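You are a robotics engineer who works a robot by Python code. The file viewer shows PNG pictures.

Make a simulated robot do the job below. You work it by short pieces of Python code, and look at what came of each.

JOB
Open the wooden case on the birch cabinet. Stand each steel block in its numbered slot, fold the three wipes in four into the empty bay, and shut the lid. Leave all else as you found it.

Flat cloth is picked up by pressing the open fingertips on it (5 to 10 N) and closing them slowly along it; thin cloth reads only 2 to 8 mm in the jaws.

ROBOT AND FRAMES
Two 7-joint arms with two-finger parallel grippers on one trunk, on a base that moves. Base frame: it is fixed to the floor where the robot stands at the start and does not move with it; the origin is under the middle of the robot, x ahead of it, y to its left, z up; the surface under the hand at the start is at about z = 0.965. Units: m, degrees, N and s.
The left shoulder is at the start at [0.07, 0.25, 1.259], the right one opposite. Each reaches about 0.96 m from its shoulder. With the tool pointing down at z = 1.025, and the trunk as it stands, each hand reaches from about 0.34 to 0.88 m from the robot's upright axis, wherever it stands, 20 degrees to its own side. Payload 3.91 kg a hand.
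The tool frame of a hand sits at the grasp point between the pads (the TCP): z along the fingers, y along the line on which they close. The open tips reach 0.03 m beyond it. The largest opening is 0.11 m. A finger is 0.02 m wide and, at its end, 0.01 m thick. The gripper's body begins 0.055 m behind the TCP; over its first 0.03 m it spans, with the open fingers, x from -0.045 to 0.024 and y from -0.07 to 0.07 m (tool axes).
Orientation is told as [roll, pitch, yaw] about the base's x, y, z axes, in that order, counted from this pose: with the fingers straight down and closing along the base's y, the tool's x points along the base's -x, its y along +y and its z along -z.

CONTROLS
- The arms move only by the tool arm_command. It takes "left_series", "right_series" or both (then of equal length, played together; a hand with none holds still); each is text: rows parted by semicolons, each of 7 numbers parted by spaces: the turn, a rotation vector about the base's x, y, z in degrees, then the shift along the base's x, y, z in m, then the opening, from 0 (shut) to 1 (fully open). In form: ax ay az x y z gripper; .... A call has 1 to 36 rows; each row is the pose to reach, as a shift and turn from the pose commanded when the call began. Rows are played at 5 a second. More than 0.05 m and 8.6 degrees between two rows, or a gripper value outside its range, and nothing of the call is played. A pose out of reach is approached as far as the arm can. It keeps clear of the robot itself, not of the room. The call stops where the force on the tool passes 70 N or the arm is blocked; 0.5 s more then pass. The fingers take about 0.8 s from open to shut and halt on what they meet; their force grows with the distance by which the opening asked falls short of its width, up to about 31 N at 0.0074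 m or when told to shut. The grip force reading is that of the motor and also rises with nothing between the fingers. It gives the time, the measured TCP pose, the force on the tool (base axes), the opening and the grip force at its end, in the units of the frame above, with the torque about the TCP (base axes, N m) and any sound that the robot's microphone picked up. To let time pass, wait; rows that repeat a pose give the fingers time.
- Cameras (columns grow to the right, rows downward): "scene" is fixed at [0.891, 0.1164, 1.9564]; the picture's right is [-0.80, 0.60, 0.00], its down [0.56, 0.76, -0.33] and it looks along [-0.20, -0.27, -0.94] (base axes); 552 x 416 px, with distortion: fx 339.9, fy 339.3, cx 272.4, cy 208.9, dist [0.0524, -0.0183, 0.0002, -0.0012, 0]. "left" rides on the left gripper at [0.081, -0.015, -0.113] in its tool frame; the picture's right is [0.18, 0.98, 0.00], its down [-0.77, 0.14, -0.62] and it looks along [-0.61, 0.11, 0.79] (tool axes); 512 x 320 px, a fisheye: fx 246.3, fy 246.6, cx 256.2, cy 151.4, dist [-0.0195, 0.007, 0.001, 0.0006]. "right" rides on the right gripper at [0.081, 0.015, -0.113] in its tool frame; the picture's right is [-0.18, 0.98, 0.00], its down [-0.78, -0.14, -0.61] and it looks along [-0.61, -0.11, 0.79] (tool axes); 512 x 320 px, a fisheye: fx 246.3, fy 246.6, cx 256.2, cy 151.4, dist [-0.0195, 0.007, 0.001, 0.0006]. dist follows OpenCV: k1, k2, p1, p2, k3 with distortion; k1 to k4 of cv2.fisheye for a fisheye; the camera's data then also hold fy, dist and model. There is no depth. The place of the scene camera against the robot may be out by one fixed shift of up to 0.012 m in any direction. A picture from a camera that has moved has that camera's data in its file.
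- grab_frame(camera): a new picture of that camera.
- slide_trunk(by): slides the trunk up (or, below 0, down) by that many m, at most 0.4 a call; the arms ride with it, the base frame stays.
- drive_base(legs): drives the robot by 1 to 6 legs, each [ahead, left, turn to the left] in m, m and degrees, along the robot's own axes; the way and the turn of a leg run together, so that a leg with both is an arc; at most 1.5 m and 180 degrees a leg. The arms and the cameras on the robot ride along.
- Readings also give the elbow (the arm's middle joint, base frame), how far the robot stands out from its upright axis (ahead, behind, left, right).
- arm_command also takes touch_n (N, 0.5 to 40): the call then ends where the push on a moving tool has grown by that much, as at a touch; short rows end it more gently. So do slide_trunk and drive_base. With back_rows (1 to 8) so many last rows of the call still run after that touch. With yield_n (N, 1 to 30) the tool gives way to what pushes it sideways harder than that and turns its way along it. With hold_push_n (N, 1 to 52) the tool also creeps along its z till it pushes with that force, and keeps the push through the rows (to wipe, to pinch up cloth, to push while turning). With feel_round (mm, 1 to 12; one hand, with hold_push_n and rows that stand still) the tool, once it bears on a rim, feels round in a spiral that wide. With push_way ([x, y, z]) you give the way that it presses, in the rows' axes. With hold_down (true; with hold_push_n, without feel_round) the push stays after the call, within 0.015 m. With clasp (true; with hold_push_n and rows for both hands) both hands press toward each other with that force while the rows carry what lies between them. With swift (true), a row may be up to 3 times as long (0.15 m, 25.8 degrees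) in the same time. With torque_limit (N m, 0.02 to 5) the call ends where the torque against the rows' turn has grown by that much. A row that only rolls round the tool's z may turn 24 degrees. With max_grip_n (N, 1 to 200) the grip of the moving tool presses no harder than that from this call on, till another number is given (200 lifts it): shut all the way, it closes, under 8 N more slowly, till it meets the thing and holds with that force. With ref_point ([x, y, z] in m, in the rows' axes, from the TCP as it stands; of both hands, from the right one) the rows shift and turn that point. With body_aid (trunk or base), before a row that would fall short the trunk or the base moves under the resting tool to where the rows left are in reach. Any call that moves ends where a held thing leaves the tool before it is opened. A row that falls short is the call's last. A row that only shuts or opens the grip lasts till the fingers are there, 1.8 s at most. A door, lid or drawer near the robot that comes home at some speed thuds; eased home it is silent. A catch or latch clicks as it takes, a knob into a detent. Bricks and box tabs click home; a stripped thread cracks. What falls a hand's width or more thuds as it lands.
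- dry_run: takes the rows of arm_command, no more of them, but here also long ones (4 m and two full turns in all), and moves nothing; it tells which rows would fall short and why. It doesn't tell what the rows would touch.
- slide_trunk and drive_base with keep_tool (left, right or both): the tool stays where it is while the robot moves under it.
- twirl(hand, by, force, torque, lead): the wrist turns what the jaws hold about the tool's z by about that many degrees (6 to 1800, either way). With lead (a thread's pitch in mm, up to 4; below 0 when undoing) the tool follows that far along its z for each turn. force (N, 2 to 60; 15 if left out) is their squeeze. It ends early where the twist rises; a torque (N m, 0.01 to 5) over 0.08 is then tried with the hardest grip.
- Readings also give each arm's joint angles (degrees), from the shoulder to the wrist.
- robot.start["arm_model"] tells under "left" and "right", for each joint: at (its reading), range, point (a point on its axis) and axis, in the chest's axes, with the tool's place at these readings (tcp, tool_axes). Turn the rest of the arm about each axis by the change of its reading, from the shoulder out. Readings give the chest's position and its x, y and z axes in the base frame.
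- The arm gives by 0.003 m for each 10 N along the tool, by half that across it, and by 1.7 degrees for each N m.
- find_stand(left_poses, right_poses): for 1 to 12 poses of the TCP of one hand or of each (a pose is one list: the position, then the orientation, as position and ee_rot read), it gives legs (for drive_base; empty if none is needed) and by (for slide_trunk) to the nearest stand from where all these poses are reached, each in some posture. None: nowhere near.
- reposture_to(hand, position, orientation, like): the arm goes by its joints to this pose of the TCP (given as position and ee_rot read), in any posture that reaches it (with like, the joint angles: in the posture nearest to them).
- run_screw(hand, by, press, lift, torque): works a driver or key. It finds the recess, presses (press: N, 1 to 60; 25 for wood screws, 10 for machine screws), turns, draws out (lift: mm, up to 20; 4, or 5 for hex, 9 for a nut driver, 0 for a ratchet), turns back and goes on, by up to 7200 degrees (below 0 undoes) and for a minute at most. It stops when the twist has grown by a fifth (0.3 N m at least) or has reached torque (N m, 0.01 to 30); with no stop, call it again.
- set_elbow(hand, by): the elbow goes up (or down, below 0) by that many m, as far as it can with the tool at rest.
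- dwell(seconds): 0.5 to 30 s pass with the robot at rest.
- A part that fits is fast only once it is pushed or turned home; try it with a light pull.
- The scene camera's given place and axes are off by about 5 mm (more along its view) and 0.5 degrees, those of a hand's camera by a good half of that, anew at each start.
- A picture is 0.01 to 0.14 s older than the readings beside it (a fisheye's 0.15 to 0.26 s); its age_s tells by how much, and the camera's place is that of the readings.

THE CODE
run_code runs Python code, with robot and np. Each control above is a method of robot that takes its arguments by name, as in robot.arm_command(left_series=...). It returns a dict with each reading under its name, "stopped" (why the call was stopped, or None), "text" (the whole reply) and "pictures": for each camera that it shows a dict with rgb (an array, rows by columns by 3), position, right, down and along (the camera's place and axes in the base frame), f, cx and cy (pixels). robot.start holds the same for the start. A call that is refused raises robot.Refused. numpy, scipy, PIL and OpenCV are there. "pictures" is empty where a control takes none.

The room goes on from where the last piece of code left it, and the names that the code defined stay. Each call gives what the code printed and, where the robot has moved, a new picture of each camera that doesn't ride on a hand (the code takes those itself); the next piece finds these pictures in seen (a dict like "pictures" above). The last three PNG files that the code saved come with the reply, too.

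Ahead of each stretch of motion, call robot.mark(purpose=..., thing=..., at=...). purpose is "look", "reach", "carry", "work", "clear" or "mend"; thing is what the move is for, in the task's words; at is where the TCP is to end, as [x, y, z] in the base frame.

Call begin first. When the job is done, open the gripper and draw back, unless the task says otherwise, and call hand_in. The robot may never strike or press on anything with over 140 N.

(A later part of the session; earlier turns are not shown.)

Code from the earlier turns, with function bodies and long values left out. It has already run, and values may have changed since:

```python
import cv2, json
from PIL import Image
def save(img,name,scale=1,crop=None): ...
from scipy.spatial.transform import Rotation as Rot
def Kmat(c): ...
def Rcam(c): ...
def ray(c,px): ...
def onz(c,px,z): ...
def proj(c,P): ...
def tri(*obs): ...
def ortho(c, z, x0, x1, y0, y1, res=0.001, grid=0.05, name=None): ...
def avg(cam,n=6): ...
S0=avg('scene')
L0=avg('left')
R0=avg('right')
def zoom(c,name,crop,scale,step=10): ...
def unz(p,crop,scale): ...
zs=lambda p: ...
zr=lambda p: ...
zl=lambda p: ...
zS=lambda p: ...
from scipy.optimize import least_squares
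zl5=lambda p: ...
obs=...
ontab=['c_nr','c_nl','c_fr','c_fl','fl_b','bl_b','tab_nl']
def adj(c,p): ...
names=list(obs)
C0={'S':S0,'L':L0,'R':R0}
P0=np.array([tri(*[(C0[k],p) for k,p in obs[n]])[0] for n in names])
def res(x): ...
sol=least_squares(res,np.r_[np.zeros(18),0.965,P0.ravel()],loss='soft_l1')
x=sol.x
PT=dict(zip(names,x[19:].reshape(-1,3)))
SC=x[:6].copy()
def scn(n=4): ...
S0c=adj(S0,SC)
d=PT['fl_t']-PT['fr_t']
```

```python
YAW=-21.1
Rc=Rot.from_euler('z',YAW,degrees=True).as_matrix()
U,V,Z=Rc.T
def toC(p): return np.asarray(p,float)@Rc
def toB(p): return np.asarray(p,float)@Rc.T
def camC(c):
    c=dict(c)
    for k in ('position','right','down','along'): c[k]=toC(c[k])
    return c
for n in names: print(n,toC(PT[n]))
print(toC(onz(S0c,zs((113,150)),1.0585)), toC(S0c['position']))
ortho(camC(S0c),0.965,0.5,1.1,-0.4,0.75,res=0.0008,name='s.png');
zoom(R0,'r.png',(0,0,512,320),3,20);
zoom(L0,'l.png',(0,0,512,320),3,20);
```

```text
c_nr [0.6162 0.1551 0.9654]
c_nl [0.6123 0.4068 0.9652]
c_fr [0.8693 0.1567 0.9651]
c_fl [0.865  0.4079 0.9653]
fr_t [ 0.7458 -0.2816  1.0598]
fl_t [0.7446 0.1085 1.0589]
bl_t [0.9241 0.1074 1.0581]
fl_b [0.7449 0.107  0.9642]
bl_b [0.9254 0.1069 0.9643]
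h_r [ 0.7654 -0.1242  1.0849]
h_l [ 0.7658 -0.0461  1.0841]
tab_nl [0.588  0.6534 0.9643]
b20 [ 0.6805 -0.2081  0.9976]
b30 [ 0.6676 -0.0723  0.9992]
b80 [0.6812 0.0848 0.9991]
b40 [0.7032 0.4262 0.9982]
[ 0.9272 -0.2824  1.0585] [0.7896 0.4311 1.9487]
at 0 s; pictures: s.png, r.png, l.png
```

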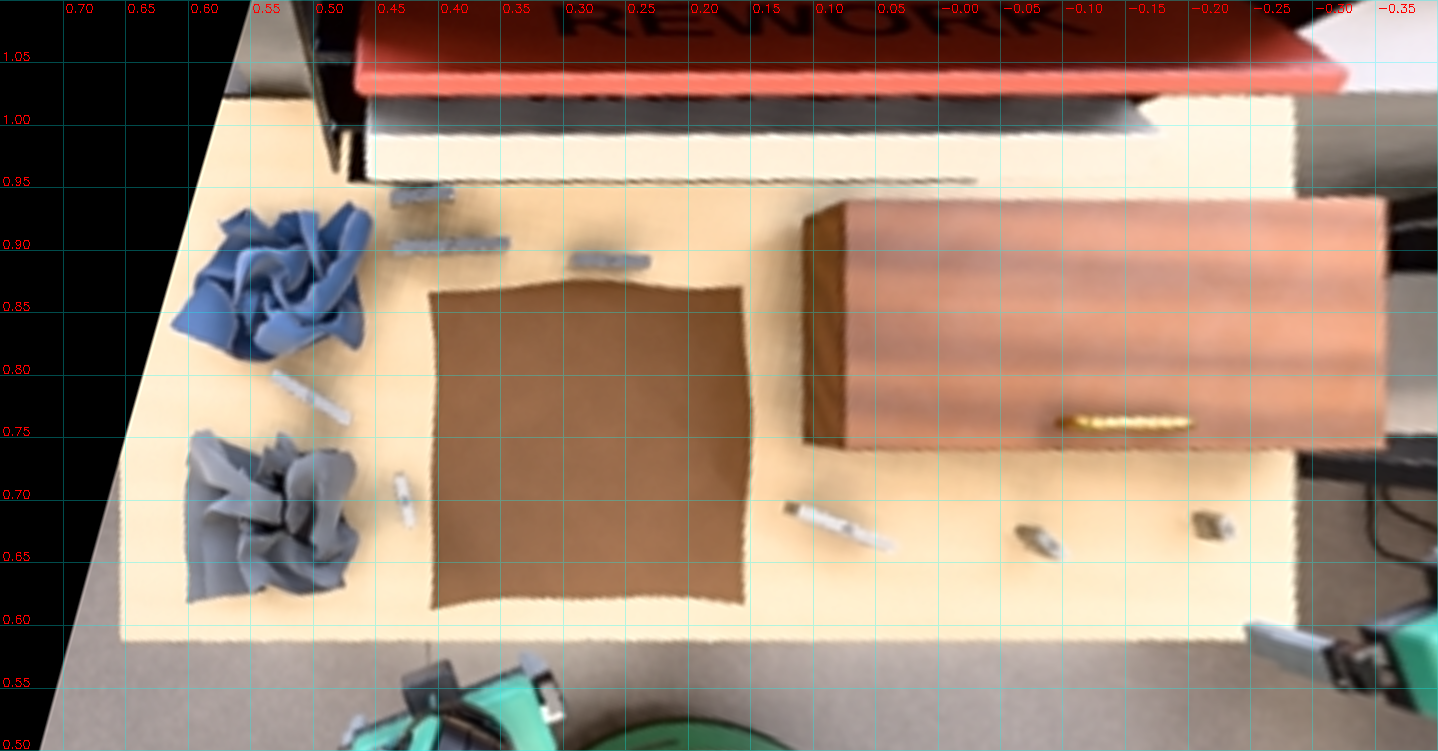

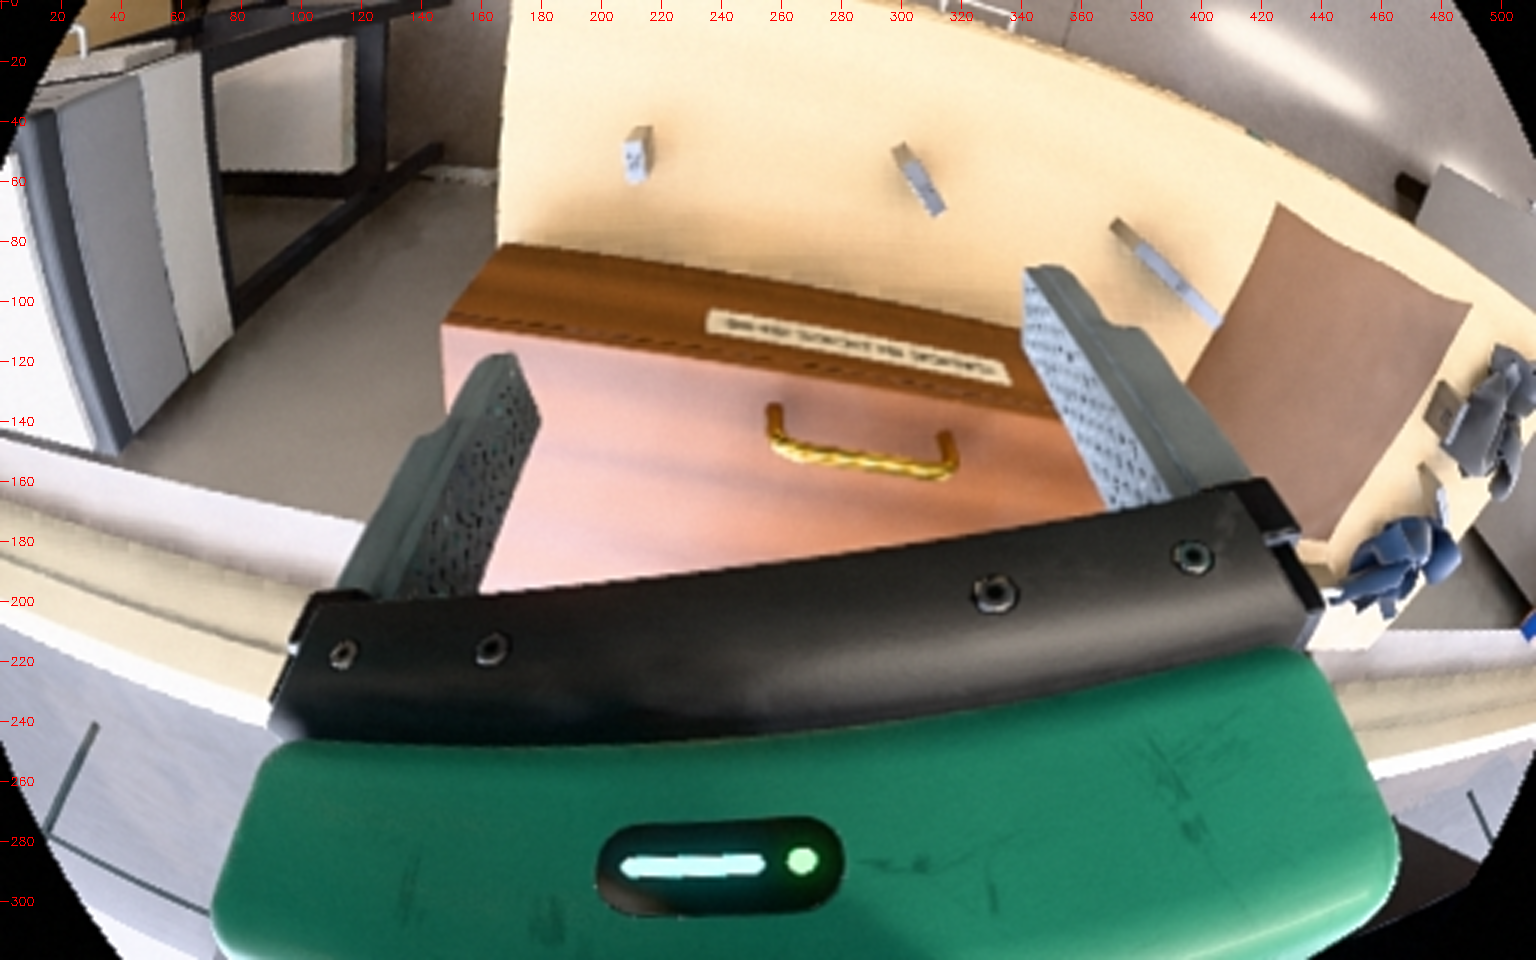

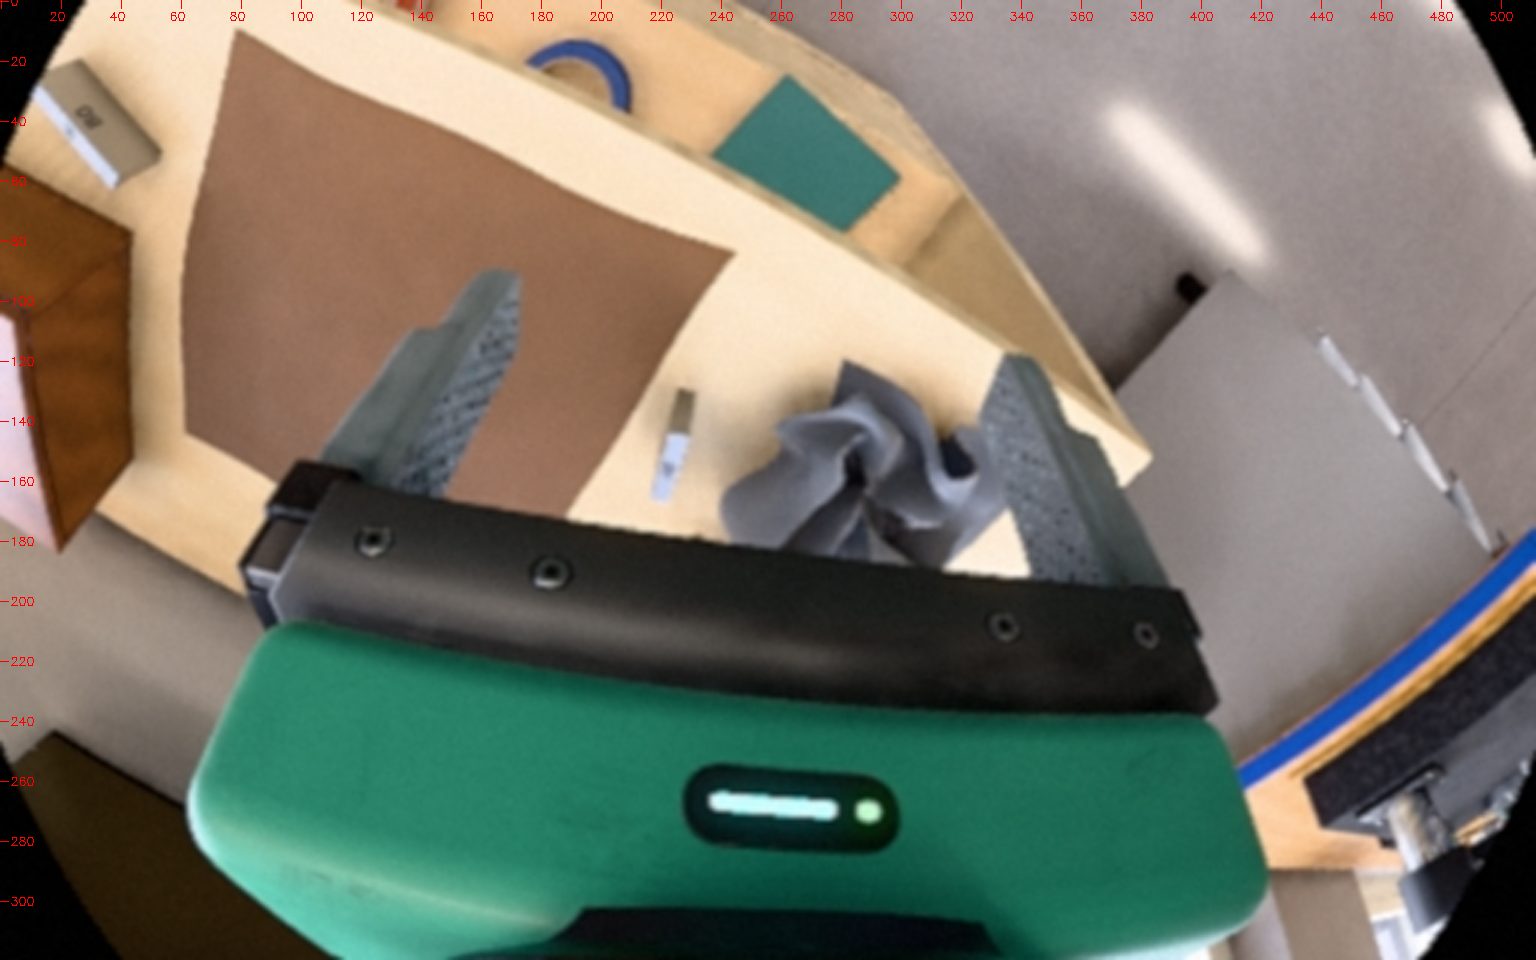

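```python
z3=lambda p: unz(p,(0,0),3)
Rc0=camC(R0);Lc0=camC(L0);Sc0=camC(S0c)
print('floor/wall',onz(Rc0,z3((470,180)),0),onz(Rc0,z3((470,170)),0), onz(Sc0,(194,408),0))
def onu(c,px,u):
    d=ray(c,px);p=np.array(c['position']);return p+d*((u-p[0])/d[0])
for u in (0.9,0.95,1.0,1.05,1.1):
    print(u,'sill edges R',[onu(Rc0,z3(p),u)[1:] for p in [(360,520),(300,580),(280,690),(270,728)]])
    print('   sill S',[onu(Sc0,zS(p),u)[1:] for p in [(330,100),(345,250),(235,50),(200,50)]])
    print('   rack L',[onu(Lc0,z3(p),u)[1:] for p in [(55,731),(180,803),(5,765)]],'R',[onu(Rc0,z3(p),u)[1:] for p in [(1400,820),(1480,863)]])
for p in [(400,390),(533,900),(538,910),(350,302),(468,922),(255,155),(388,962),(530,923),(360,1030)]:
    print(p,[onz(Sc0,zS(p),z)[:2] for z in (1.3,1.4,1.5,1.6,1.7)])
```

```text
floor/wall [ 1.0491 -0.6682  0.    ] [ 1.0282 -0.6687  0.    ] [ 1.259   0.6756 -0.    ]
0.9 sill edges R [array([-0.3585,  1.0439]), array([-0.3761,  1.0995]), array([-0.3557,  1.1725]), array([-0.3521,  1.1954])]
   sill S [array([-0.1246,  1.452 ]), array([0.0433, 1.4935]), array([0.0301, 1.6275]), array([0.0773, 1.6681])]
   rack L [array([0.1817, 1.1526]), array([0.2613, 1.1521]), array([0.1651, 1.1842])] R [array([0.3573, 1.2314]), array([0.4483, 1.2893])]
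0.95 sill edges R [array([-0.389 ,  0.9985]), array([-0.4093,  1.0627]), array([-0.3857,  1.1471]), array([-0.3815,  1.1735])]
   sill S [array([-0.3763,  1.227 ]), array([-0.1323,  1.2873]), array([-0.1516,  1.482 ]), array([-0.083 ,  1.5411])]
   rack L [array([0.1595, 1.1411]), array([0.2492, 1.1405]), array([0.1407, 1.1767])] R [array([0.4379, 1.2151]), array([0.5429, 1.282 ])]
1.0 sill edges R [array([-0.4195,  0.9532]), array([-0.4425,  1.026 ]), array([-0.4158,  1.1216]), array([-0.411 ,  1.1516])]
   sill S [array([-0.6279,  1.002 ]), array([-0.3079,  1.0811]), array([-0.3332,  1.3365]), array([-0.2433,  1.414 ])]
   rack L [array([0.1373, 1.1296]), array([0.2372, 1.129 ]), array([0.1164, 1.1692])] R [array([0.5184, 1.1987]), array([0.6376, 1.2747])]
1.05 sill edges R [array([-0.4499,  0.9078]), array([-0.4757,  0.9892]), array([-0.4458,  1.0962]), array([-0.4405,  1.1297])]
   sill S [array([-0.8796,  0.7771]), array([-0.4836,  0.875 ]), array([-0.5148,  1.191 ]), array([-0.4035,  1.2869])]
   rack L [array([0.1151, 1.1181]), array([0.2251, 1.1174]), array([0.0921, 1.1617])] R [array([0.5989, 1.1824]), array([0.7322, 1.2673])]
1.1 sill edges R [array([-0.4804,  0.8624]), array([-0.5089,  0.9525]), array([-0.4758,  1.0708]), array([-0.4699,  1.1078])]
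   sill S [array([-1.1313,  0.5521]), array([-0.6592,  0.6688]), array([-0.6965,  1.0456]), array([-0.5638,  1.1598])]
   rack L [array([0.0929, 1.1066]), array([0.213 , 1.1059]), array([0.0678, 1.1542])] R [array([0.6795, 1.1661]), array([0.8268, 1.26  ])]
(400, 390) [array([0.9243, 0.0311]), array([0.9035, 0.0927]), array([0.8827, 0.1544]), array([0.862 , 0.2161]), array([0.8412, 0.2777])]
(533, 900) [array([0.901 , 0.4505]), array([0.8838, 0.4476]), array([0.8667, 0.4446]), array([0.8495, 0.4416]), array([0.8323, 0.4386])]
(538, 910) [array([0.899 , 0.4576]), array([0.8821, 0.4535]), array([0.8653, 0.4495]), array([0.8484, 0.4454]), array([0.8315, 0.4413])]
(350, 302) [array([ 0.9512, -0.0663]), array([0.9263, 0.0103]), array([0.9014, 0.087 ]), array([0.8764, 0.1637]), array([0.8515, 0.2404])]
(468, 922) [array([0.9465, 0.4515]), array([0.9223, 0.4484]), array([0.8981, 0.4452]), array([0.8739, 0.4421]), array([0.8498, 0.4389])]
(255, 155) [array([ 1.0102, -0.2472]), array([ 0.9762, -0.1426]), array([ 0.9422, -0.0381]), array([0.9082, 0.0665]), array([0.8742, 0.1711])]
(388, 962) [array([1.0023, 0.4603]), array([0.9695, 0.4558]), array([0.9367, 0.4513]), array([0.9039, 0.4468]), array([0.8711, 0.4423])]
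(530, 923) [array([0.906, 0.464]), array([0.888 , 0.4589]), array([0.8701, 0.4538]), array([0.8522, 0.4488]), array([0.8342, 0.4437])]
(360, 1030) [array([1.0256, 0.4944]), array([0.9892, 0.4846]), array([0.9528, 0.4749]), array([0.9165, 0.4651]), array([0.8801, 0.4554])]
at 0 s; pictures: none, as the robot has not moved
```

```python
from scipy.spatial.transform import Slerp
RT0=np.diag([-1.,1,-1])
ST={}
def upd(r):
    for k,v in r.items():
        if k not in('pictures',): ST[k]=v
    return r
upd(robot.start)
def ori(yaw=0,tilt=0,roll=0):   # cabinet frame; tilt>0: fingers point away from the camera side
    return (Rot.from_euler('z',yaw,degrees=True)*Rot.from_euler('y',-tilt,degrees=True)*Rot.from_euler('x',roll,degrees=True)).as_matrix()@RT0
def meas(h):
    return toC(ST[h+'_position']), Rc.T@Rot.from_euler('xyz',ST[h+'_ee_rot'],degrees=True).as_matrix()@RT0
def ytr(R):
    a=Rot.from_matrix(R@RT0).as_euler('ZYX',degrees=True);return np.array([a[0],-a[1],a[2]])
def eerot(R): return list(map(float,Rot.from_matrix(Rc@R@RT0).as_euler('xyz',degrees=True)))
CMD={};G={'left':1.0,'right':1.0}
def sync(h): CMD[h]=meas(h)
sync('left');sync('right')
def show(hs=('left','right')):
    for h in hs:
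        p,R=meas(h)
        print(h,'p',p,'ytr',ytr(R).round(1),'F',toC(ST[h+'_force']).round(1),'T',toC(ST[h+'_torque']).round(2),'open',ST[h+'_opening'],'gf',ST[h+'_finger_force'],'q',ST[h+'_joint angles'],'elb',toC(ST[h+'_elbow']).round(2))
    extra=[l for l in ST['text'].split('\n') if not any(l.startswith(k) for k in ('left_','right_','time_s','trunk travel','robot x','stands out','chest '))]
    print('  t',ST['time_s'],'stopped',ST['stopped'],extra)
def mark(purpose,thing,at): robot.mark(purpose=purpose,thing=thing,at=[float(a) for a in toB(at)])
def rows_txt(h,poses):
    p0,R0_=CMD[h];out=[]
    for p,R,g in poses:
        rv=toB(Rot.from_matrix(R@R0_.T).as_rotvec(degrees=True));d=toB(np.array(p)-p0)
        out.append('%.3f %.3f %.3f %.5f %.5f %.5f %.4f'%(*rv,*d,min(1,max(0,g))))
    return '; '.join(out)
def plan(h,wps,v=0.04,w=7.5,blend=0.03,n=None,start=None,acc=0.4):
    # wps: (p,R,g[,v]) in cabinet frame; None keeps the former value. Corners are rounded, the speed eases in and out.
    p,R=CMD[h] if start is None else start[:2]; g=G[h] if start is None else start[2]
    Ps=[np.array(p,float)];Rs=[R];Gs=[g];Vs=[]
    for wp in wps:
        Ps.append(Ps[-1] if wp[0] is None else np.array(wp[0],float));Rs.append(Rs[-1] if wp[1] is None else wp[1]);Gs.append(Gs[-1] if wp[2] is None else wp[2]);Vs.append(wp[3] if len(wp)>3 else v)
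    T=[0]
    for i in range(len(wps)):
        a=np.degrees(Rot.from_matrix(Rs[i+1]@Rs[i].T).magnitude())
        T.append(T[-1]+max(np.linalg.norm(Ps[i+1]-Ps[i])/Vs[i],a/w,abs(Gs[i+1]-Gs[i])/0.25,1e-3))
    T=np.array(T);Ps=np.array(Ps);sl=Slerp(T,Rot.from_matrix(np.array(Rs)))
    lin=lambda t: np.array([np.interp(t,T,Ps[:,k]) for k in range(3)])
    def pos(t):
        for i in range(1,len(T)-1):
            l0=np.linalg.norm(Ps[i]-Ps[i-1]);l1=np.linalg.norm(Ps[i+1]-Ps[i])
            if l0<1e-6 or l1<1e-6 or blend<=0: continue
            b0=min(blend/l0,.5)*(T[i]-T[i-1]);b1=min(blend/l1,.5)*(T[i+1]-T[i])
            if T[i]-b0<t<T[i]+b1:
                s=.5*(t-T[i]+b0)/b0 if t<T[i] else .5+.5*(t-T[i])/b1
                return (1-s)**2*lin(T[i]-b0)+2*s*(1-s)*Ps[i]+s*s*lin(T[i]+b1)
        return lin(t)
    N=n or max(1,int(np.ceil(T[-1]+2*(1-acc))))
    sp=np.ones(N)
    if N>=3: sp[0]=sp[-1]=acc
    ts=np.minimum(np.cumsum(sp)/sp.sum()*T[-1],T[-1])
    out=[(pos(t),sl(t).as_matrix(),float(np.interp(t,T,Gs))) for t in ts]
    pp,RR=Ps[0],Rs[0]
    for q,Q,_ in out:
        if np.linalg.norm(q-pp)>0.0495 or np.degrees(Rot.from_matrix(Q@RR.T).magnitude())>8.5:
            return plan(h,wps,v,w,blend,N+1,start,acc)
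        pp,RR=q,Q
    return out
def play(left=None,right=None,quiet=False,**kw):
    d={h:list(p) for h,p in (('left',left),('right',right)) if p}
    N=max(len(p) for p in d.values())
    for h in d: d[h]+= [d[h][-1]]*(N-len(d[h]))
    k=int(np.ceil(N/36));sz=int(np.ceil(N/k))
    for i in range(0,N,sz):
        r=upd(robot.arm_command(**{h+'_series':rows_txt(h,p[i:i+sz]) for h,p in d.items()},**kw))
        for h,p in d.items():
            q=p[i:i+sz][-1];CMD[h]=(np.array(q[0],float),q[1]);G[h]=q[2]
            if r['stopped'] or 'hold_push_n' in kw or 'yield_n' in kw: sync(h)
        if r['stopped']: break
    if not quiet or r['stopped']: show(tuple(d))
    return r
def go(h,wps,v=0.04,w=7.5,blend=0.03,n=None,hold=0,**kw):
    p=plan(h,wps,v,w,blend,n);p+=[p[-1]]*hold
    return play(**{h:p},**kw)
def dry(left=None,right=None):
    a={}
    for h,p in (('left',left),('right',right)):
        if p:
            if len(p)>36: p=[p[int(i)] for i in np.linspace(0,len(p)-1,36)]
            a[h+'_series']=rows_txt(h,p)
    print(robot.dry_run(**a)['text'])
def cam(n,k=3):
    return camC(scn(k)) if n=='scene' else camC(avg(n,k))
def onv(c,px,v):
    d=ray(c,px);p=np.array(c['position']);return p+d*((v-p[1])/d[1])
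Lc0=camC(adj(L0,x[6:12]))
print('seam',onv(Lc0,zl5((47,525)),0.107),onv(Lc0,zl5((106,900)),0.107),'top',onv(Lc0,zl5((25,534)),0.107))
mark('reach','handle of the wooden case',(0.762,-0.09,1.224))
r=upd(robot.drive_base(legs=[[0.251,0.239,-21.0]],keep_tool='left'))
sync('left');sync('right');show();print(toC(list(ST['robot x, y, heading'][:2])+[0]),ST['robot x, y, heading'])
R1=cam('right');L1=cam('left')
zoom(R1,'r.png',(0,0,512,320),3,20);zoom(L1,'l.png',(0,0,512,320),2,20);
```

```text
seam [0.7489 0.107  1.0484] [0.9195 0.107  1.0506] top [0.746  0.107  1.0577]
left p [0.5781 0.3985 1.1308] ytr [21.  -0.   0.3] F [-0.1  0.1 -0.2] T [-0.02 -0.02  0.  ] open 0.11 gf 0.0 q [93.5, 39.1, -81.6, 134.9, 99.5, -95.8, 117.7] elb [0.6  0.77 1.28]
right p [ 0.7629 -0.0954  1.2238] ytr [-0.4 -0.  -0.1] F [ 0.2 -0.2 -0.3] T [0.02 0.03 0.  ] open 0.11 gf 0.1 q [118.3, 60.4, -103.9, 100.1, -74.8, 98.2, -140.7] elb [ 0.46 -0.31  1.36]
  t 7.5 stopped None []
[0.2034 0.2821 0.    ] [0.2913, 0.19, -21.4]
at 7 s; pictures: scene, r.png, l.png
```

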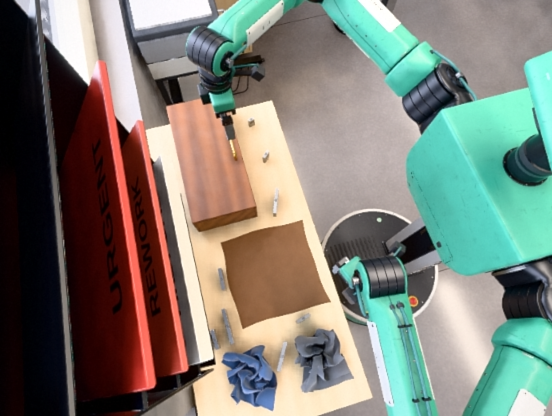

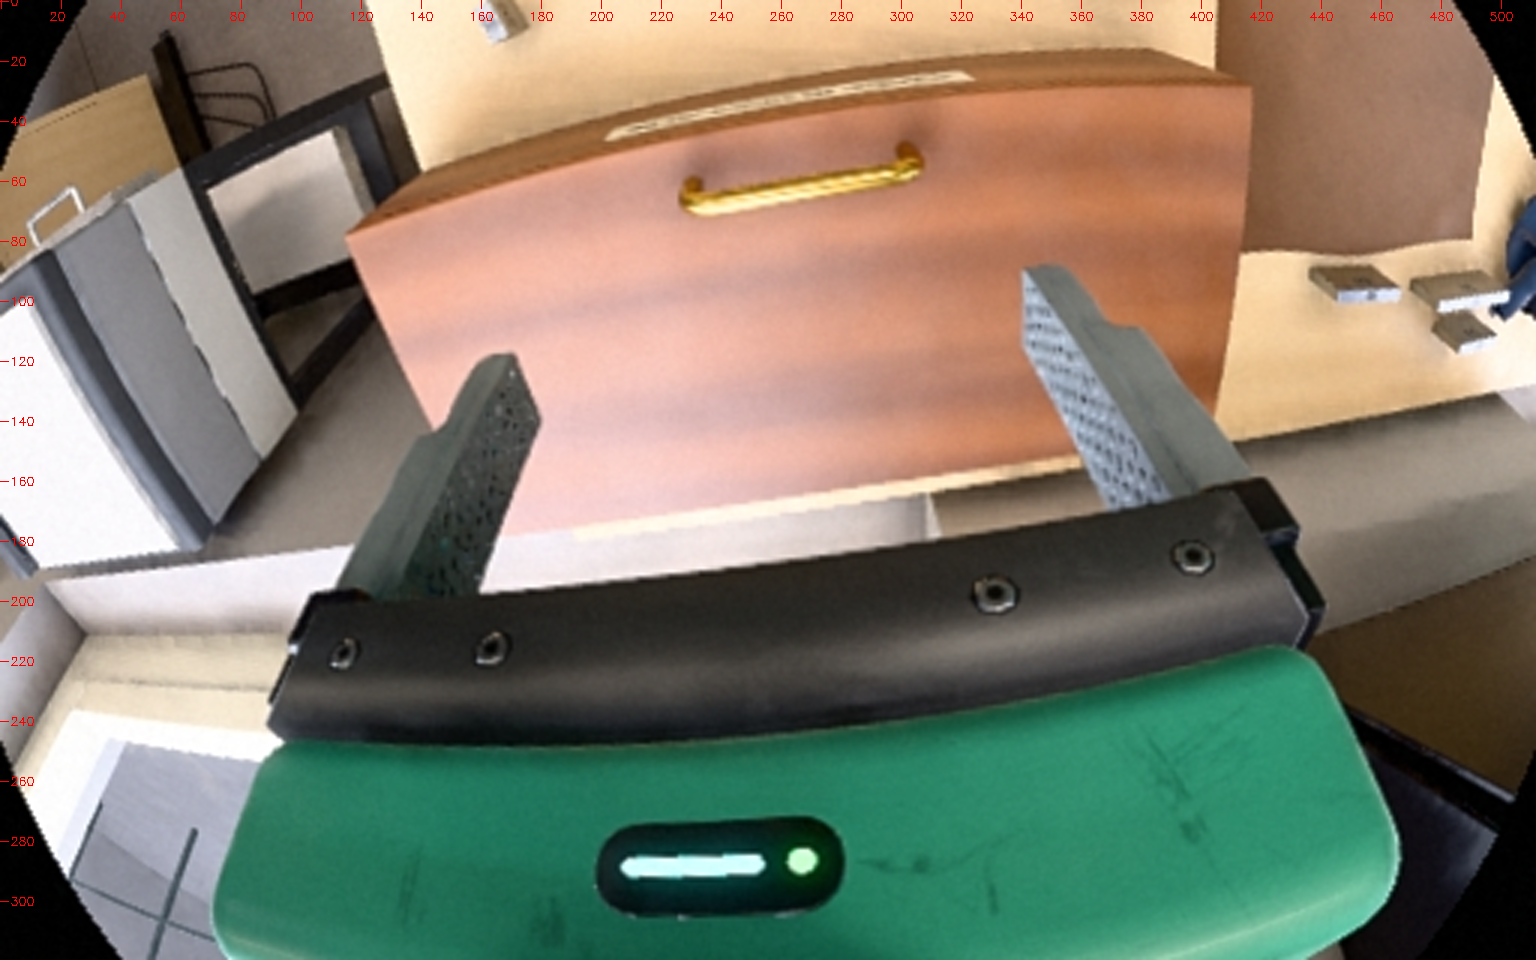

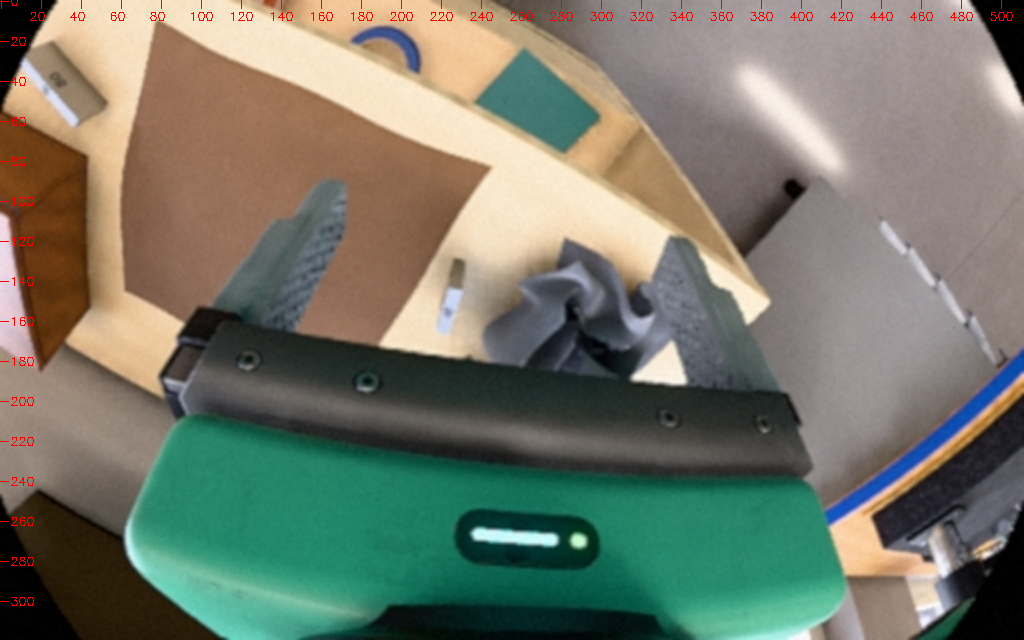

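```python
print('lid corners',onz(R1,z3((345,237)),1.0585),onz(R1,z3((1251,86)),1.0585))
print('handle r',tri((Rc0,zr((517,512))),(R1,z3((692,203)))),tri((Sc0,zs((552,336))),(R1,z3((692,203)))))
print('handle l',tri((Rc0,zr((745,546))),(R1,z3((912,168)))),tri((Sc0,zs((594,497))),(R1,z3((912,168)))))
print('outer',onz(R1,z3((679,203)),1.083),onz(R1,z3((924,164)),1.083))
print('feet',onz(R1,z3((693,186)),1.0585),onz(R1,z3((908,151)),1.0585))
print('reveal',onu(R1,z3((928,495)),1.05),onu(R1,z3((940,535)),1.05),onu(R1,z3((45,583)),1.05))
for v_ in (0.08,0.1,0.12,0.14):
    print(v_,[onv(R1,z3(p),v_)[::2] for p in [(1320,635),(1530,557),(1350,705),(1512,797)]])
for u_ in (0.95,1.0,1.05):
    print(u_,[onu(R1,z3(p),u_)[1:] for p in [(1320,635),(1530,557),(1350,705),(1512,797)]])
HH=np.array([0.925,-0.086,1.0495]);HB=np.array([0.7655,-0.086,1.083])
def lidpt(a,p=None,H=None):
    H=HH if H is None else H;p=HB if p is None else p
    return H+Rot.from_euler('y',a,degrees=True).apply(p-H)
def lidpose(a):
    R=ori(0,45-a*0.38);return lidpt(a)-0.016*R[:,2],R
ps=[(*lidpose(a),0.7) for a in range(0,111,10)]
for p in ps: print(p[0],ytr(p[1]))
dry(right=ps)
```

```text
lid corners [ 0.7406 -0.283   1.0585] [0.7404 0.1129 1.0585]
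handle r (array([ 0.758 , -0.1234,  1.0921]), [0.0019, 0.0019]) (array([ 0.7628, -0.1255,  1.079 ]), [0.0023, 0.0023])
handle l (array([ 0.7585, -0.047 ,  1.0913]), [0.0019, 0.0019]) (array([ 0.763 , -0.0454,  1.0824]), [0.0031, 0.0031])
outer [ 0.7586 -0.128   1.083 ] [ 0.759  -0.0398  1.083 ]
feet [ 0.7602 -0.1256  1.0585] [ 0.7603 -0.0416  1.0585]
reveal [ 1.05   -0.0312  0.933 ] [ 1.05   -0.0296  0.9756] [ 1.05   -1.2496  0.9081]
0.08 [array([0.8916, 1.2147]), array([0.7962, 1.2694]), array([0.8949, 1.2441]), array([0.8444, 1.3101])]
0.1 [array([0.9178, 1.1995]), array([0.8104, 1.2611]), array([0.9214, 1.2326]), array([0.8646, 1.3068])]
0.12 [array([0.9439, 1.1843]), array([0.8247, 1.2527]), array([0.948, 1.221]), array([0.8849, 1.3035])]
0.14 [array([0.9701, 1.1691]), array([0.8389, 1.2444]), array([0.9745, 1.2095]), array([0.9051, 1.3002])]
0.95 [array([0.1246, 1.1808]), array([0.296 , 1.1791]), array([0.1215, 1.2201]), array([0.1843, 1.2929])]
1.0 [array([0.1629, 1.1518]), array([0.3662, 1.1498]), array([0.1592, 1.1984]), array([0.2337, 1.2848])]
1.05 [array([0.2011, 1.1227]), array([0.4364, 1.1204]), array([0.1969, 1.1767]), array([0.283 , 1.2767])]
[ 0.7542 -0.086   1.0943] [ 0. 45.  0.]
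[ 0.7632 -0.086   1.1222] [ 0.  41.2  0. ]
[ 0.7769 -0.086   1.1482] [ 0.  37.4  0. ]
[ 0.7948 -0.086   1.1716] [ 0.  33.6  0. ]
[ 0.8164 -0.086   1.1916] [ 0.  29.8  0. ]
[ 0.8411 -0.086   1.2076] [ 0. 26.  0.]
[ 0.8682 -0.086   1.2192] [ 0.  22.2  0. ]
[ 0.8969 -0.086   1.226 ] [ 0.  18.4  0. ]
[ 0.9263 -0.086   1.2279] [ 0.  14.6  0. ]
[ 0.9555 -0.086   1.2247] [ 0.  10.8  0. ]
[ 0.9837 -0.086   1.2166] [0. 7. 0.]
[ 1.0101 -0.086   1.2039] [0.  3.2 0. ]
every row is in reach
at 7 s; pictures: scene
```

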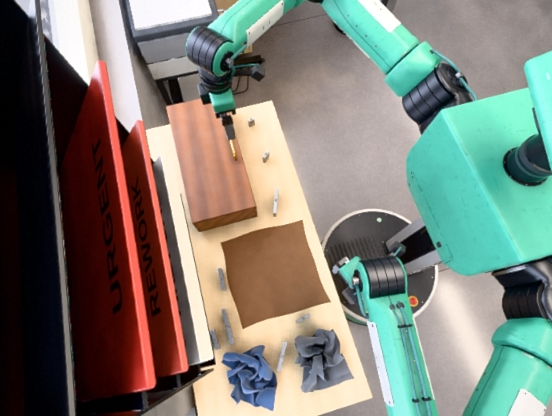

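```python
Rg=ori(0,45);pg=np.array([0.7635,-0.085,1.083])-0.016*Rg[:,2]
mark('reach','handle of the wooden case',pg)
go('right',[(pg-0.05*Rg[:,2],Rg,1.0)])
R2=cam('right');R2['tool']=meas('right')
zoom(R2,'r.png',(0,0,512,320),3,20);
```

```text
right p [ 0.7161 -0.0847  1.1305] ytr [-0.4 45.1  0.2] F [ 0.1 -0.3  0.1] T [0.02 0.02 0.03] open 0.11 gf 0.0 q [106.9, 82.9, -106.5, 136.1, -127.6, 63.6, -117.1] elb [ 0.34 -0.37  1.27]
  t 10.2 stopped None ["right joints allow a turn about the tool's z of: [290.0, -50.0]"]
at 10 s; pictures: scene, r.png
```

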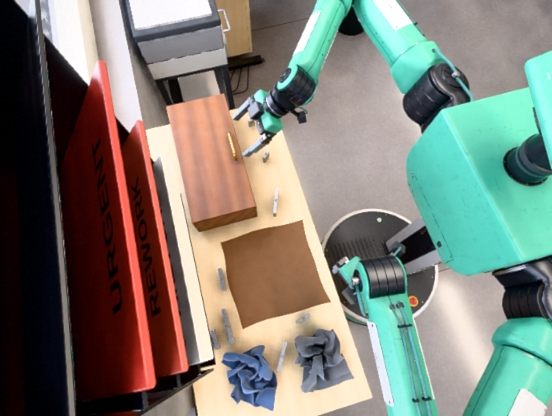

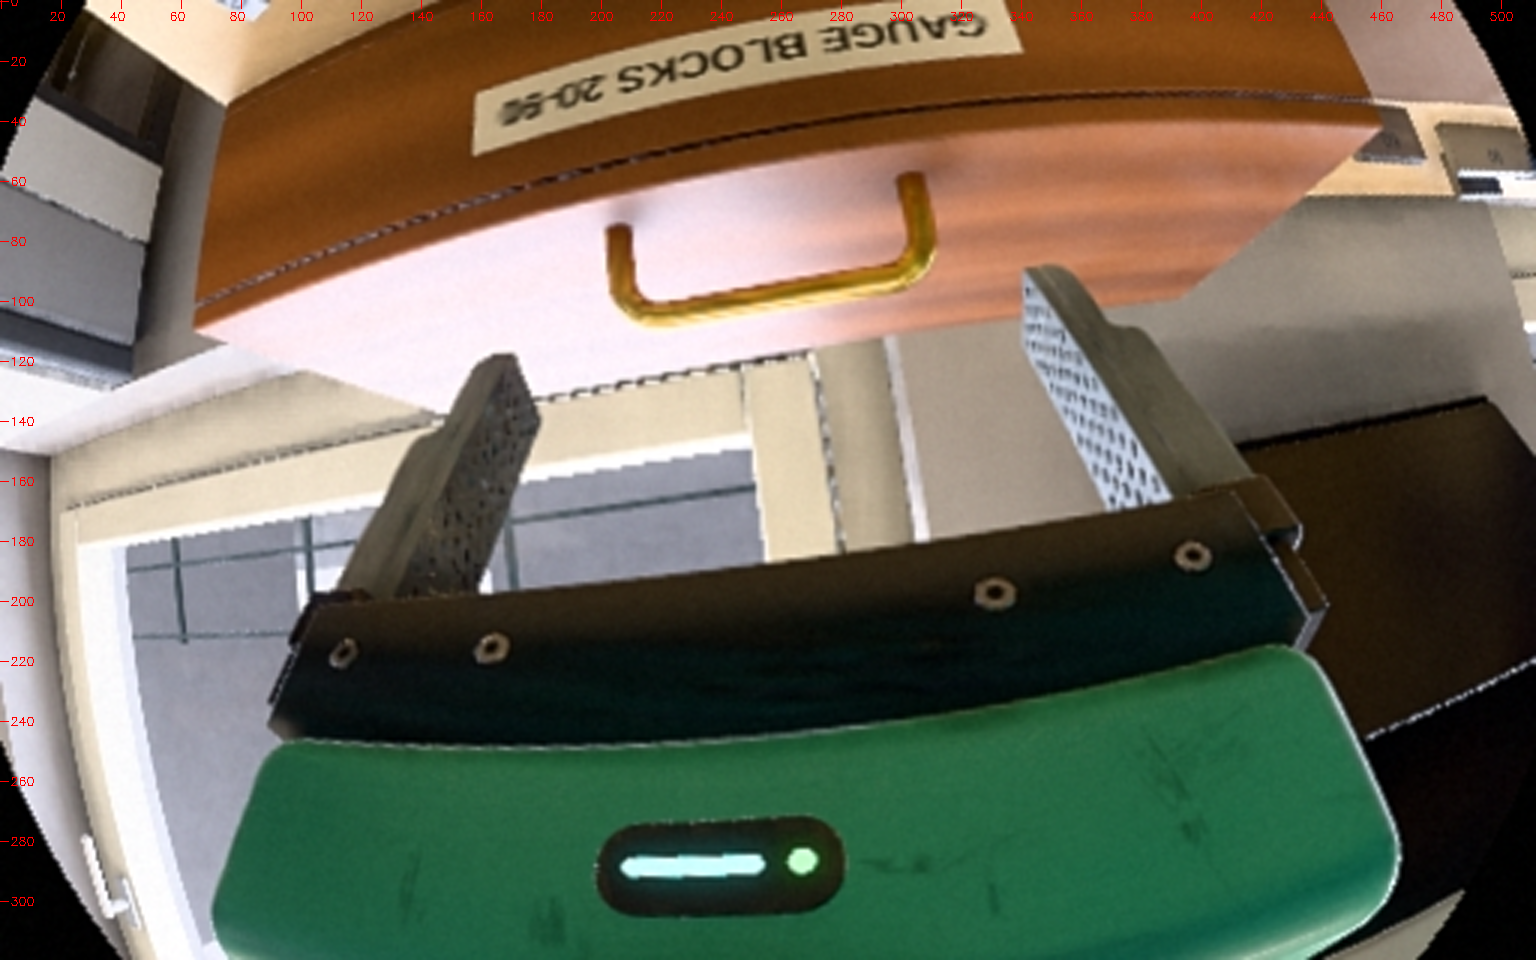

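```python
pT,RT=R2['tool']
MOUNT={'right':(RT.T@(R2['position']-pT),RT.T@Rcam(R2))}
pT,RT=meas('left');MOUNT['left']=(RT.T@(L1['position']-pT),RT.T@Rcam(L1))
print(MOUNT)
def toolof(c,h):
    m,M=MOUNT[h];RT=Rcam(c)@M.T;return c['position']-RT@m,RT
for c,h,nm in ((R2,'right','r.png'),(L1,'left','l.png')):
    pT,RT=toolof(c,h)
    crop=(130,70,400,200);im=zoom(c,None,crop,5.5)
    for sy in(-1,1):
        for sx in(-1,1):
            for zz in (0.03,0.0):
                q=(proj(c,pT+RT@np.array([sx*.01,sy*.055,zz]))-crop[:2]+.5)*5.5
                print(h,sx,sy,zz,q);cv2.circle(im,tuple(q.astype(int)),3,(255,0,0),-1)
    Image.fromarray(im).save(nm)
```

```text
{'right': (array([ 0.0806,  0.0146, -0.1131]), array([[-0.1793, -0.7756, -0.6052],
       [ 0.9838, -0.1413, -0.1103],
       [ 0.0001, -0.6152,  0.7884]])), 'left': (array([ 0.0816, -0.0146, -0.1123]), array([[ 0.1786, -0.7752, -0.606 ],
       [ 0.9839,  0.1402,  0.1106],
       [-0.0008, -0.616 ,  0.7878]]))}
right -1 -1 0.03 [305.7914 390.7196]
right -1 -1 0.0 [249.4867 540.519 ]
right 1 -1 0.03 [254.5818 264.0828]
right 1 -1 0.0 [183.3747 404.2021]
right -1 1 0.03 [1141.0843  263.8751]
right -1 1 0.0 [1212.5377  403.9346]
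right 1 1 0.03 [1139.3357  120.8678]
right 1 1 0.0 [1220.159  245.043]
left -1 -1 0.03 [250.4377 273.0903]
left -1 -1 0.0 [179.1364 414.9988]
left 1 -1 0.03 [251.6706 130.44  ]
left 1 -1 0.0 [170.8016 256.9422]
left -1 1 0.03 [1086.5263  398.637 ]
left -1 1 0.0 [1142.5804  549.8275]
left 1 1 0.03 [1137.8177  272.3476]
left 1 1 0.0 [1208.7988  414.2361]
at 10 s; pictures: r.png, l.png
```

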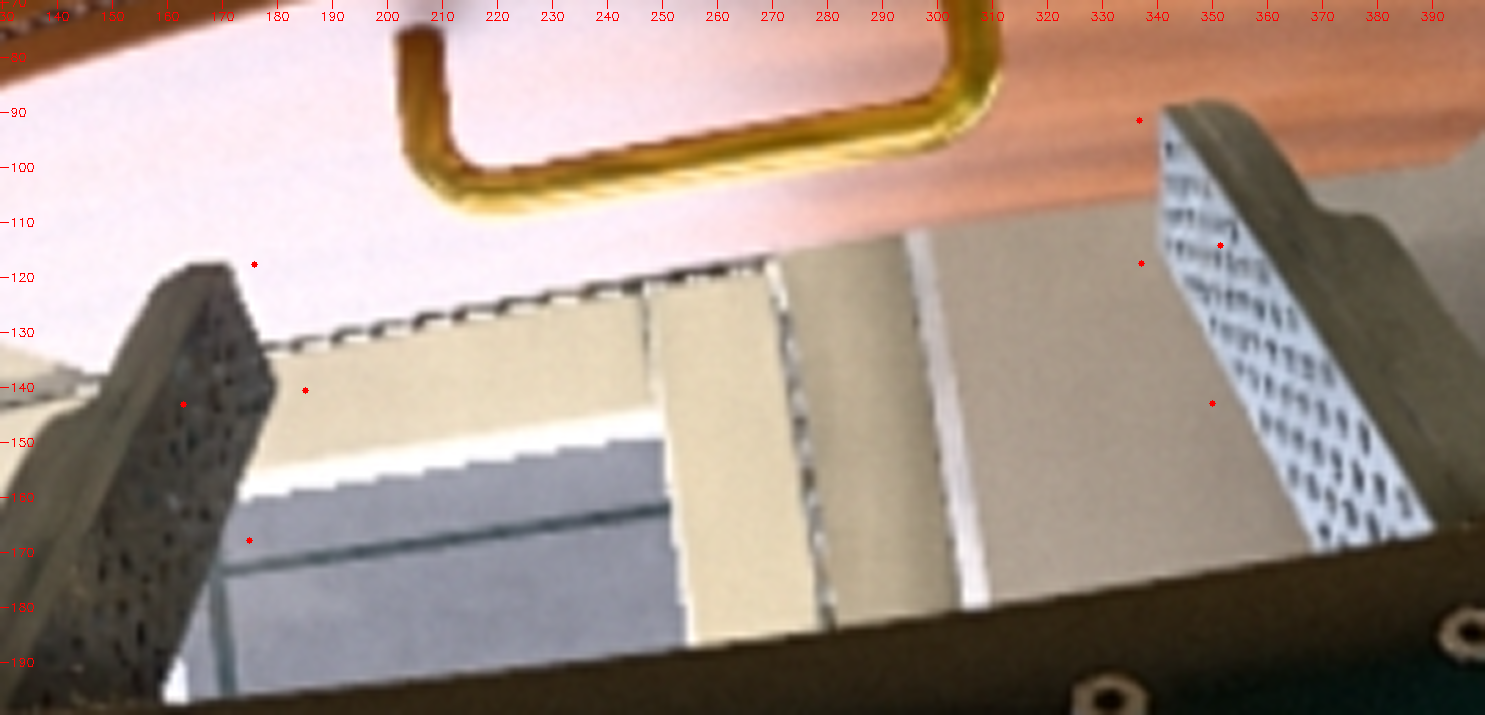

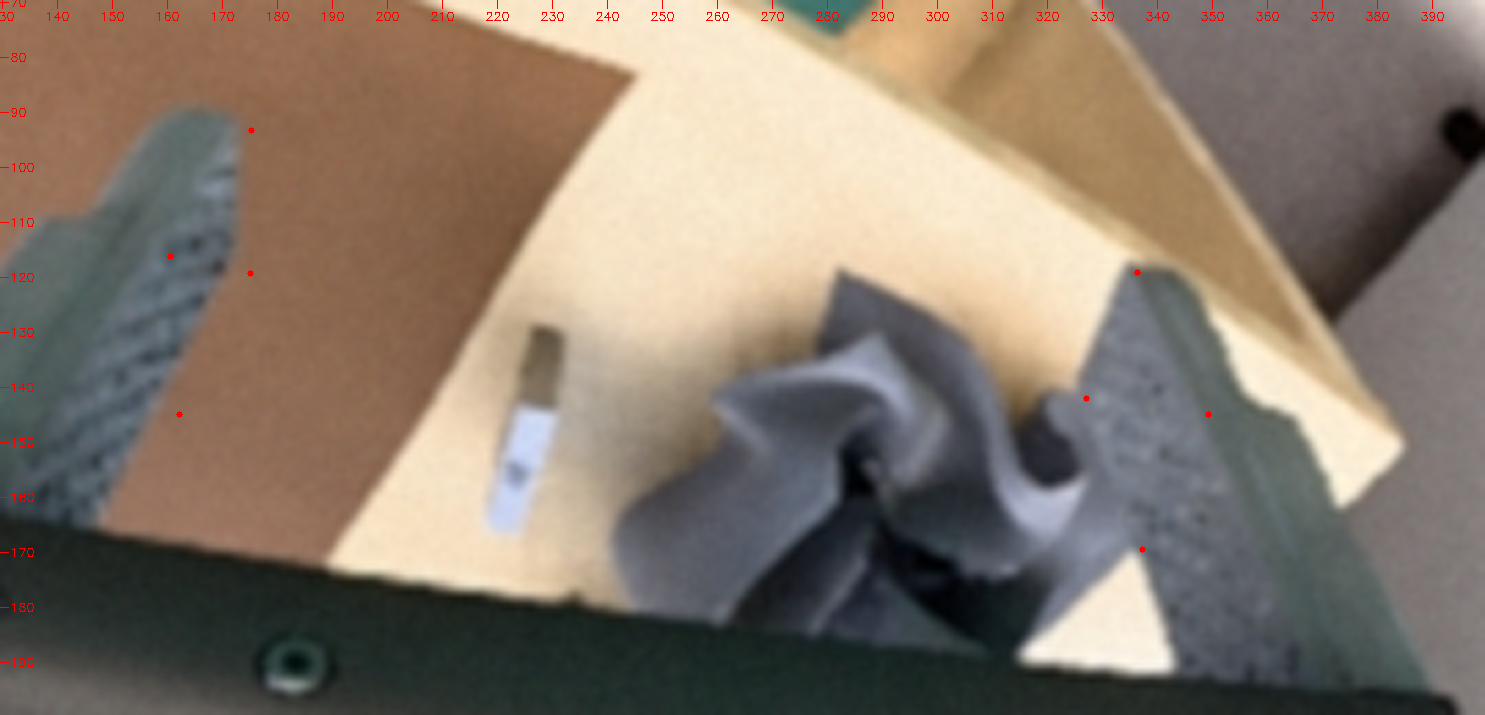

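```python
zf=lambda p: unz(p,(130,70),5.5)
VIEWS={'S':('scene',camC(S0)),'L':('left',camC(L0)),'R':('right',camC(R0)),'R1':('right',R1),'R2':('right',R2)}
OBS={k:list(v) for k,v in obs.items()}
OBS['fr_t']+=[('R1',z3((345,237))),('R2',z3((194,328)))]
OBS['fl_t']+=[('R1',z3((1251,86))),('R2',z3((1383,123)))]
OBS['bl_t']+=[('R2',z3((1182,299)))]
OBS['fl_b']+=[('R1',z3((1150,48)))]
OBS['c_fl']+=[('R1',z3((1473,238)))]
OBS['fr_b']=[('R',zr((150,245))),('R2',z3((226,105)))]
OBS['foot_r']=[('R',zr((512,465))),('R1',z3((693,186))),('R2',z3((619,229)))]
OBS['foot_l']=[('R',zr((739,502))),('R1',z3((908,151))),('R2',z3((909,176)))]
OBS['h_r']+=[('R1',z3((692,203))),('R2',z3((633,305)))]
OBS['h_l']+=[('R1',z3((912,168))),('R2',z3((913,266)))]
OBS['rack_bl']=[('R2',z3((1487,399)))]
del OBS['rack_bl']
ONTAB=ontab+['fr_b']
TIPS={'right':[((1,-1),zf((230,263))),((-1,-1),zf((277,387))),((1,1),zf((1160,104))),((-1,1),zf((1163,250)))],
      'left':[((1,-1),zf((239,118))),((-1,-1),zf((238,255))),((1,1),zf((1127,261))),((-1,1),zf((1078,385)))]}
def adjc(c,p):  # correction in the camera's own axes
    c=dict(c);R=Rcam(c);c['position']=np.array(c['position'])+R@p[:3];c['right'],c['down'],c['along']=(R@Rot.from_rotvec(p[3:6]).as_matrix()).T
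    return c
def bundle(verbose=True):
    global CAL,PT
    nm=list(OBS);vs=[k for k in VIEWS if VIEWS[k][0]!='scene']
    P0=np.array([tri(*[(VIEWS[k][1],p) for k,p in OBS[n]])[0] for n in nm])
    def res(x):
        cal={'scene':x[0:6],'left':x[6:12],'right':x[12:18]};zt=x[18];e=x[19:19+6*len(vs)].reshape(-1,6);P=x[19+6*len(vs):].reshape(-1,3);r=[]
        C={k:adjc(c,cal[h]) for k,(h,c) in VIEWS.items()}
        for k,ee in zip(vs,e): C[k]=adj(C[k],ee);r+=list(ee[:3]/0.0015)+list(ee[3:]/0.003)
        for n,p in zip(nm,P):
            for k,px in OBS[n]: r+=list((proj(C[k],p)-px)/(1.2 if n[:2]=='h_' else 0.5))
            if n in ONTAB: r.append((p[2]-zt-(0.001 if n[0]=='c' else 0))/0.0005)
        for h in TIPS:
            m,M=MOUNT[h];c=dict(R2);c['position']=m;c['right'],c['down'],c['along']=M.T;c=adjc(c,cal[h])
            for (sx,sy),px in TIPS[h]: r+=list((proj(c,[sx*.01,sy*.055,.03])-px)/0.8)
        r+=list(x[0:3]/[0.008,0.008,0.012])+list(x[3:6]/0.008)
        for o in (6,12): r+=list(x[o:o+3]/[0.003,0.003,0.006])+list(x[o+3:o+6]/0.006)
        r.append((zt-0.965)/0.003)
        return np.array(r)
    s=least_squares(res,np.r_[np.zeros(18),0.965,np.zeros(6*len(vs)),P0.ravel()],loss='soft_l1');x=s.x
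    CAL={'scene':x[0:6],'left':x[6:12],'right':x[12:18]};PT=dict(zip(nm,x[19+6*len(vs):].reshape(-1,3)))
    print(CAL,x[18],np.sqrt(np.mean(s.fun**2)))
    for k,ee in zip(vs,x[19:19+6*len(vs)].reshape(-1,6)): print(k,ee)
    if verbose:
        for n in nm: print(n,PT[n])
bundle()
def raw(n,k=3): return camC(avg(n,k))
def cam(n,k=3):
    c0=raw(n,k);c=adjc(c0,CAL[n]);c['raw']=c0
    if n!='scene': c['tool']=meas(n)
    return c
R2c=adjc(R2,CAL['right']);R1c=adjc(R1,CAL['right']);R0c=adjc(camC(R0),CAL['right']);L0c=adjc(camC(L0),CAL['left']);S0c=adjc(camC(S0),CAL['scene'])
print('rack',onu(R2c,z3((1487,399)),1.06),onu(R2c,z3((1240,443)),1.06),onu(L0c,z3((55,731)),1.06))
for u_ in (0.86,0.88,0.9,0.92): print(u_,[onu(R2c,z3(p),u_)[1:] for p in [(1368,738),(1530,662),(1465,890),(1350,950)]],onu(R1c,z3((1512,797)),u_)[1:],onu(R1c,z3((1350,705)),u_)[1:])
print([onv(R2c,z3(p),0.45) for p in [(1487,399),(1535,455)]])
```

```text
{'scene': array([-0.0001,  0.0036,  0.0126, -0.0041,  0.0019,  0.0028]), 'left': array([ 0.0023,  0.0011, -0.    , -0.0035, -0.0047, -0.0019]), 'right': array([-0.0001, -0.    ,  0.0088,  0.001 ,  0.0029,  0.0012])} 0.9632035489481352 0.49406808401240254
L [ 0.0002 -0.0008  0.0042 -0.0008 -0.0017 -0.001 ]
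R [-0.0005 -0.0003  0.001   0.001   0.0006  0.0006]
R1 [ 0.0019  0.0004 -0.0006 -0.0006 -0.0008  0.001 ]
R2 [-0.0011  0.0006 -0.0019  0.0006  0.0013 -0.    ]
c_nr [0.6178 0.1564 0.9642]
c_nl [0.6139 0.4072 0.9641]
c_fr [0.87   0.1577 0.9641]
c_fl [0.8658 0.4081 0.9643]
fr_t [ 0.747  -0.2783  1.0568]
fl_t [0.746  0.1094 1.0569]
bl_t [0.9237 0.1092 1.058 ]
fl_b [0.7458 0.1082 0.9631]
bl_b [0.9259 0.1081 0.9633]
h_r [ 0.7658 -0.1218  1.0815]
h_l [ 0.765  -0.0464  1.084 ]
tab_nl [0.5898 0.6522 0.9632]
b20 [ 0.682  -0.2052  0.9952]
b30 [ 0.6692 -0.0703  0.9969]
b80 [0.6827 0.0859 0.9973]
b40 [0.7043 0.4264 0.9968]
fr_b [ 0.7464 -0.2792  0.9633]
foot_r [ 0.7656 -0.1239  1.0581]
foot_l [ 0.7657 -0.0428  1.0577]
rack [1.06   0.4893 1.1329] [1.06   0.2027 1.1303] [1.06   0.112  1.1201]
0.86 [array([0.1439, 1.2789]), array([0.2684, 1.2777]), array([0.2263, 1.3928]), array([0.1446, 1.394 ])] [0.0894 1.3019] [0.0491 1.2548]
0.88 [array([0.1596, 1.2883]), array([0.2934, 1.2869]), array([0.2481, 1.4105]), array([0.1604, 1.4118])] [0.1092 1.2987] [0.0642 1.2462]
0.9 [array([0.1754, 1.2976]), array([0.3183, 1.2961]), array([0.2699, 1.4281]), array([0.1762, 1.4296])] [0.129  1.2955] [0.0793 1.2375]
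0.92 [array([0.1912, 1.3069]), array([0.3432, 1.3054]), array([0.2917, 1.4458]), array([0.192 , 1.4473])] [0.1488 1.2923] [0.0945 1.2289]
[array([1.0269, 0.45  , 1.1342]), array([0.983 , 0.45  , 1.1841])]
at 10 s; pictures: none, as the robot has not moved
```

```python
HH=np.array([0.9255,-0.084,1.0500]);HB=np.array([0.7665,-0.084,1.0835])
p,R=lidpose(0)
go('right',[(p,R,1.0)],v=0.025)
go('right',[(None,None,0.6)],n=1,max_grip_n=12)
R3=cam('right');zoom(R3,'r.png',(0,0,512,320),2,20);
```

```text
right p [ 0.7547 -0.0836  1.0956] ytr [-0.4 45.1  0.1] F [0.1 0.  0. ] T [-0.02  0.    0.  ] open 0.11 gf 0.0 q [105.2, 77.6, -111.8, 129.9, -133.1, 58.3, -113.4] elb [ 0.37 -0.36  1.28]
  t 11.2 stopped None ["right joints allow a turn about the tool's z of: [290.0, -60.0]"]
right p [ 0.7542 -0.0839  1.096 ] ytr [ 0.3 45.  -0.3] F [-0.9 -1.   0.5] T [-0.06 -0.    0.05] open 0.0868 gf 11.6 q [105.1, 77.7, -111.7, 129.9, -132.9, 58.2, -114.1] elb [ 0.37 -0.36  1.28]
  t 12.8 stopped None ["right joints allow a turn about the tool's z of: [290.0, -60.0]"]
at 13 s; pictures: scene, r.png
```

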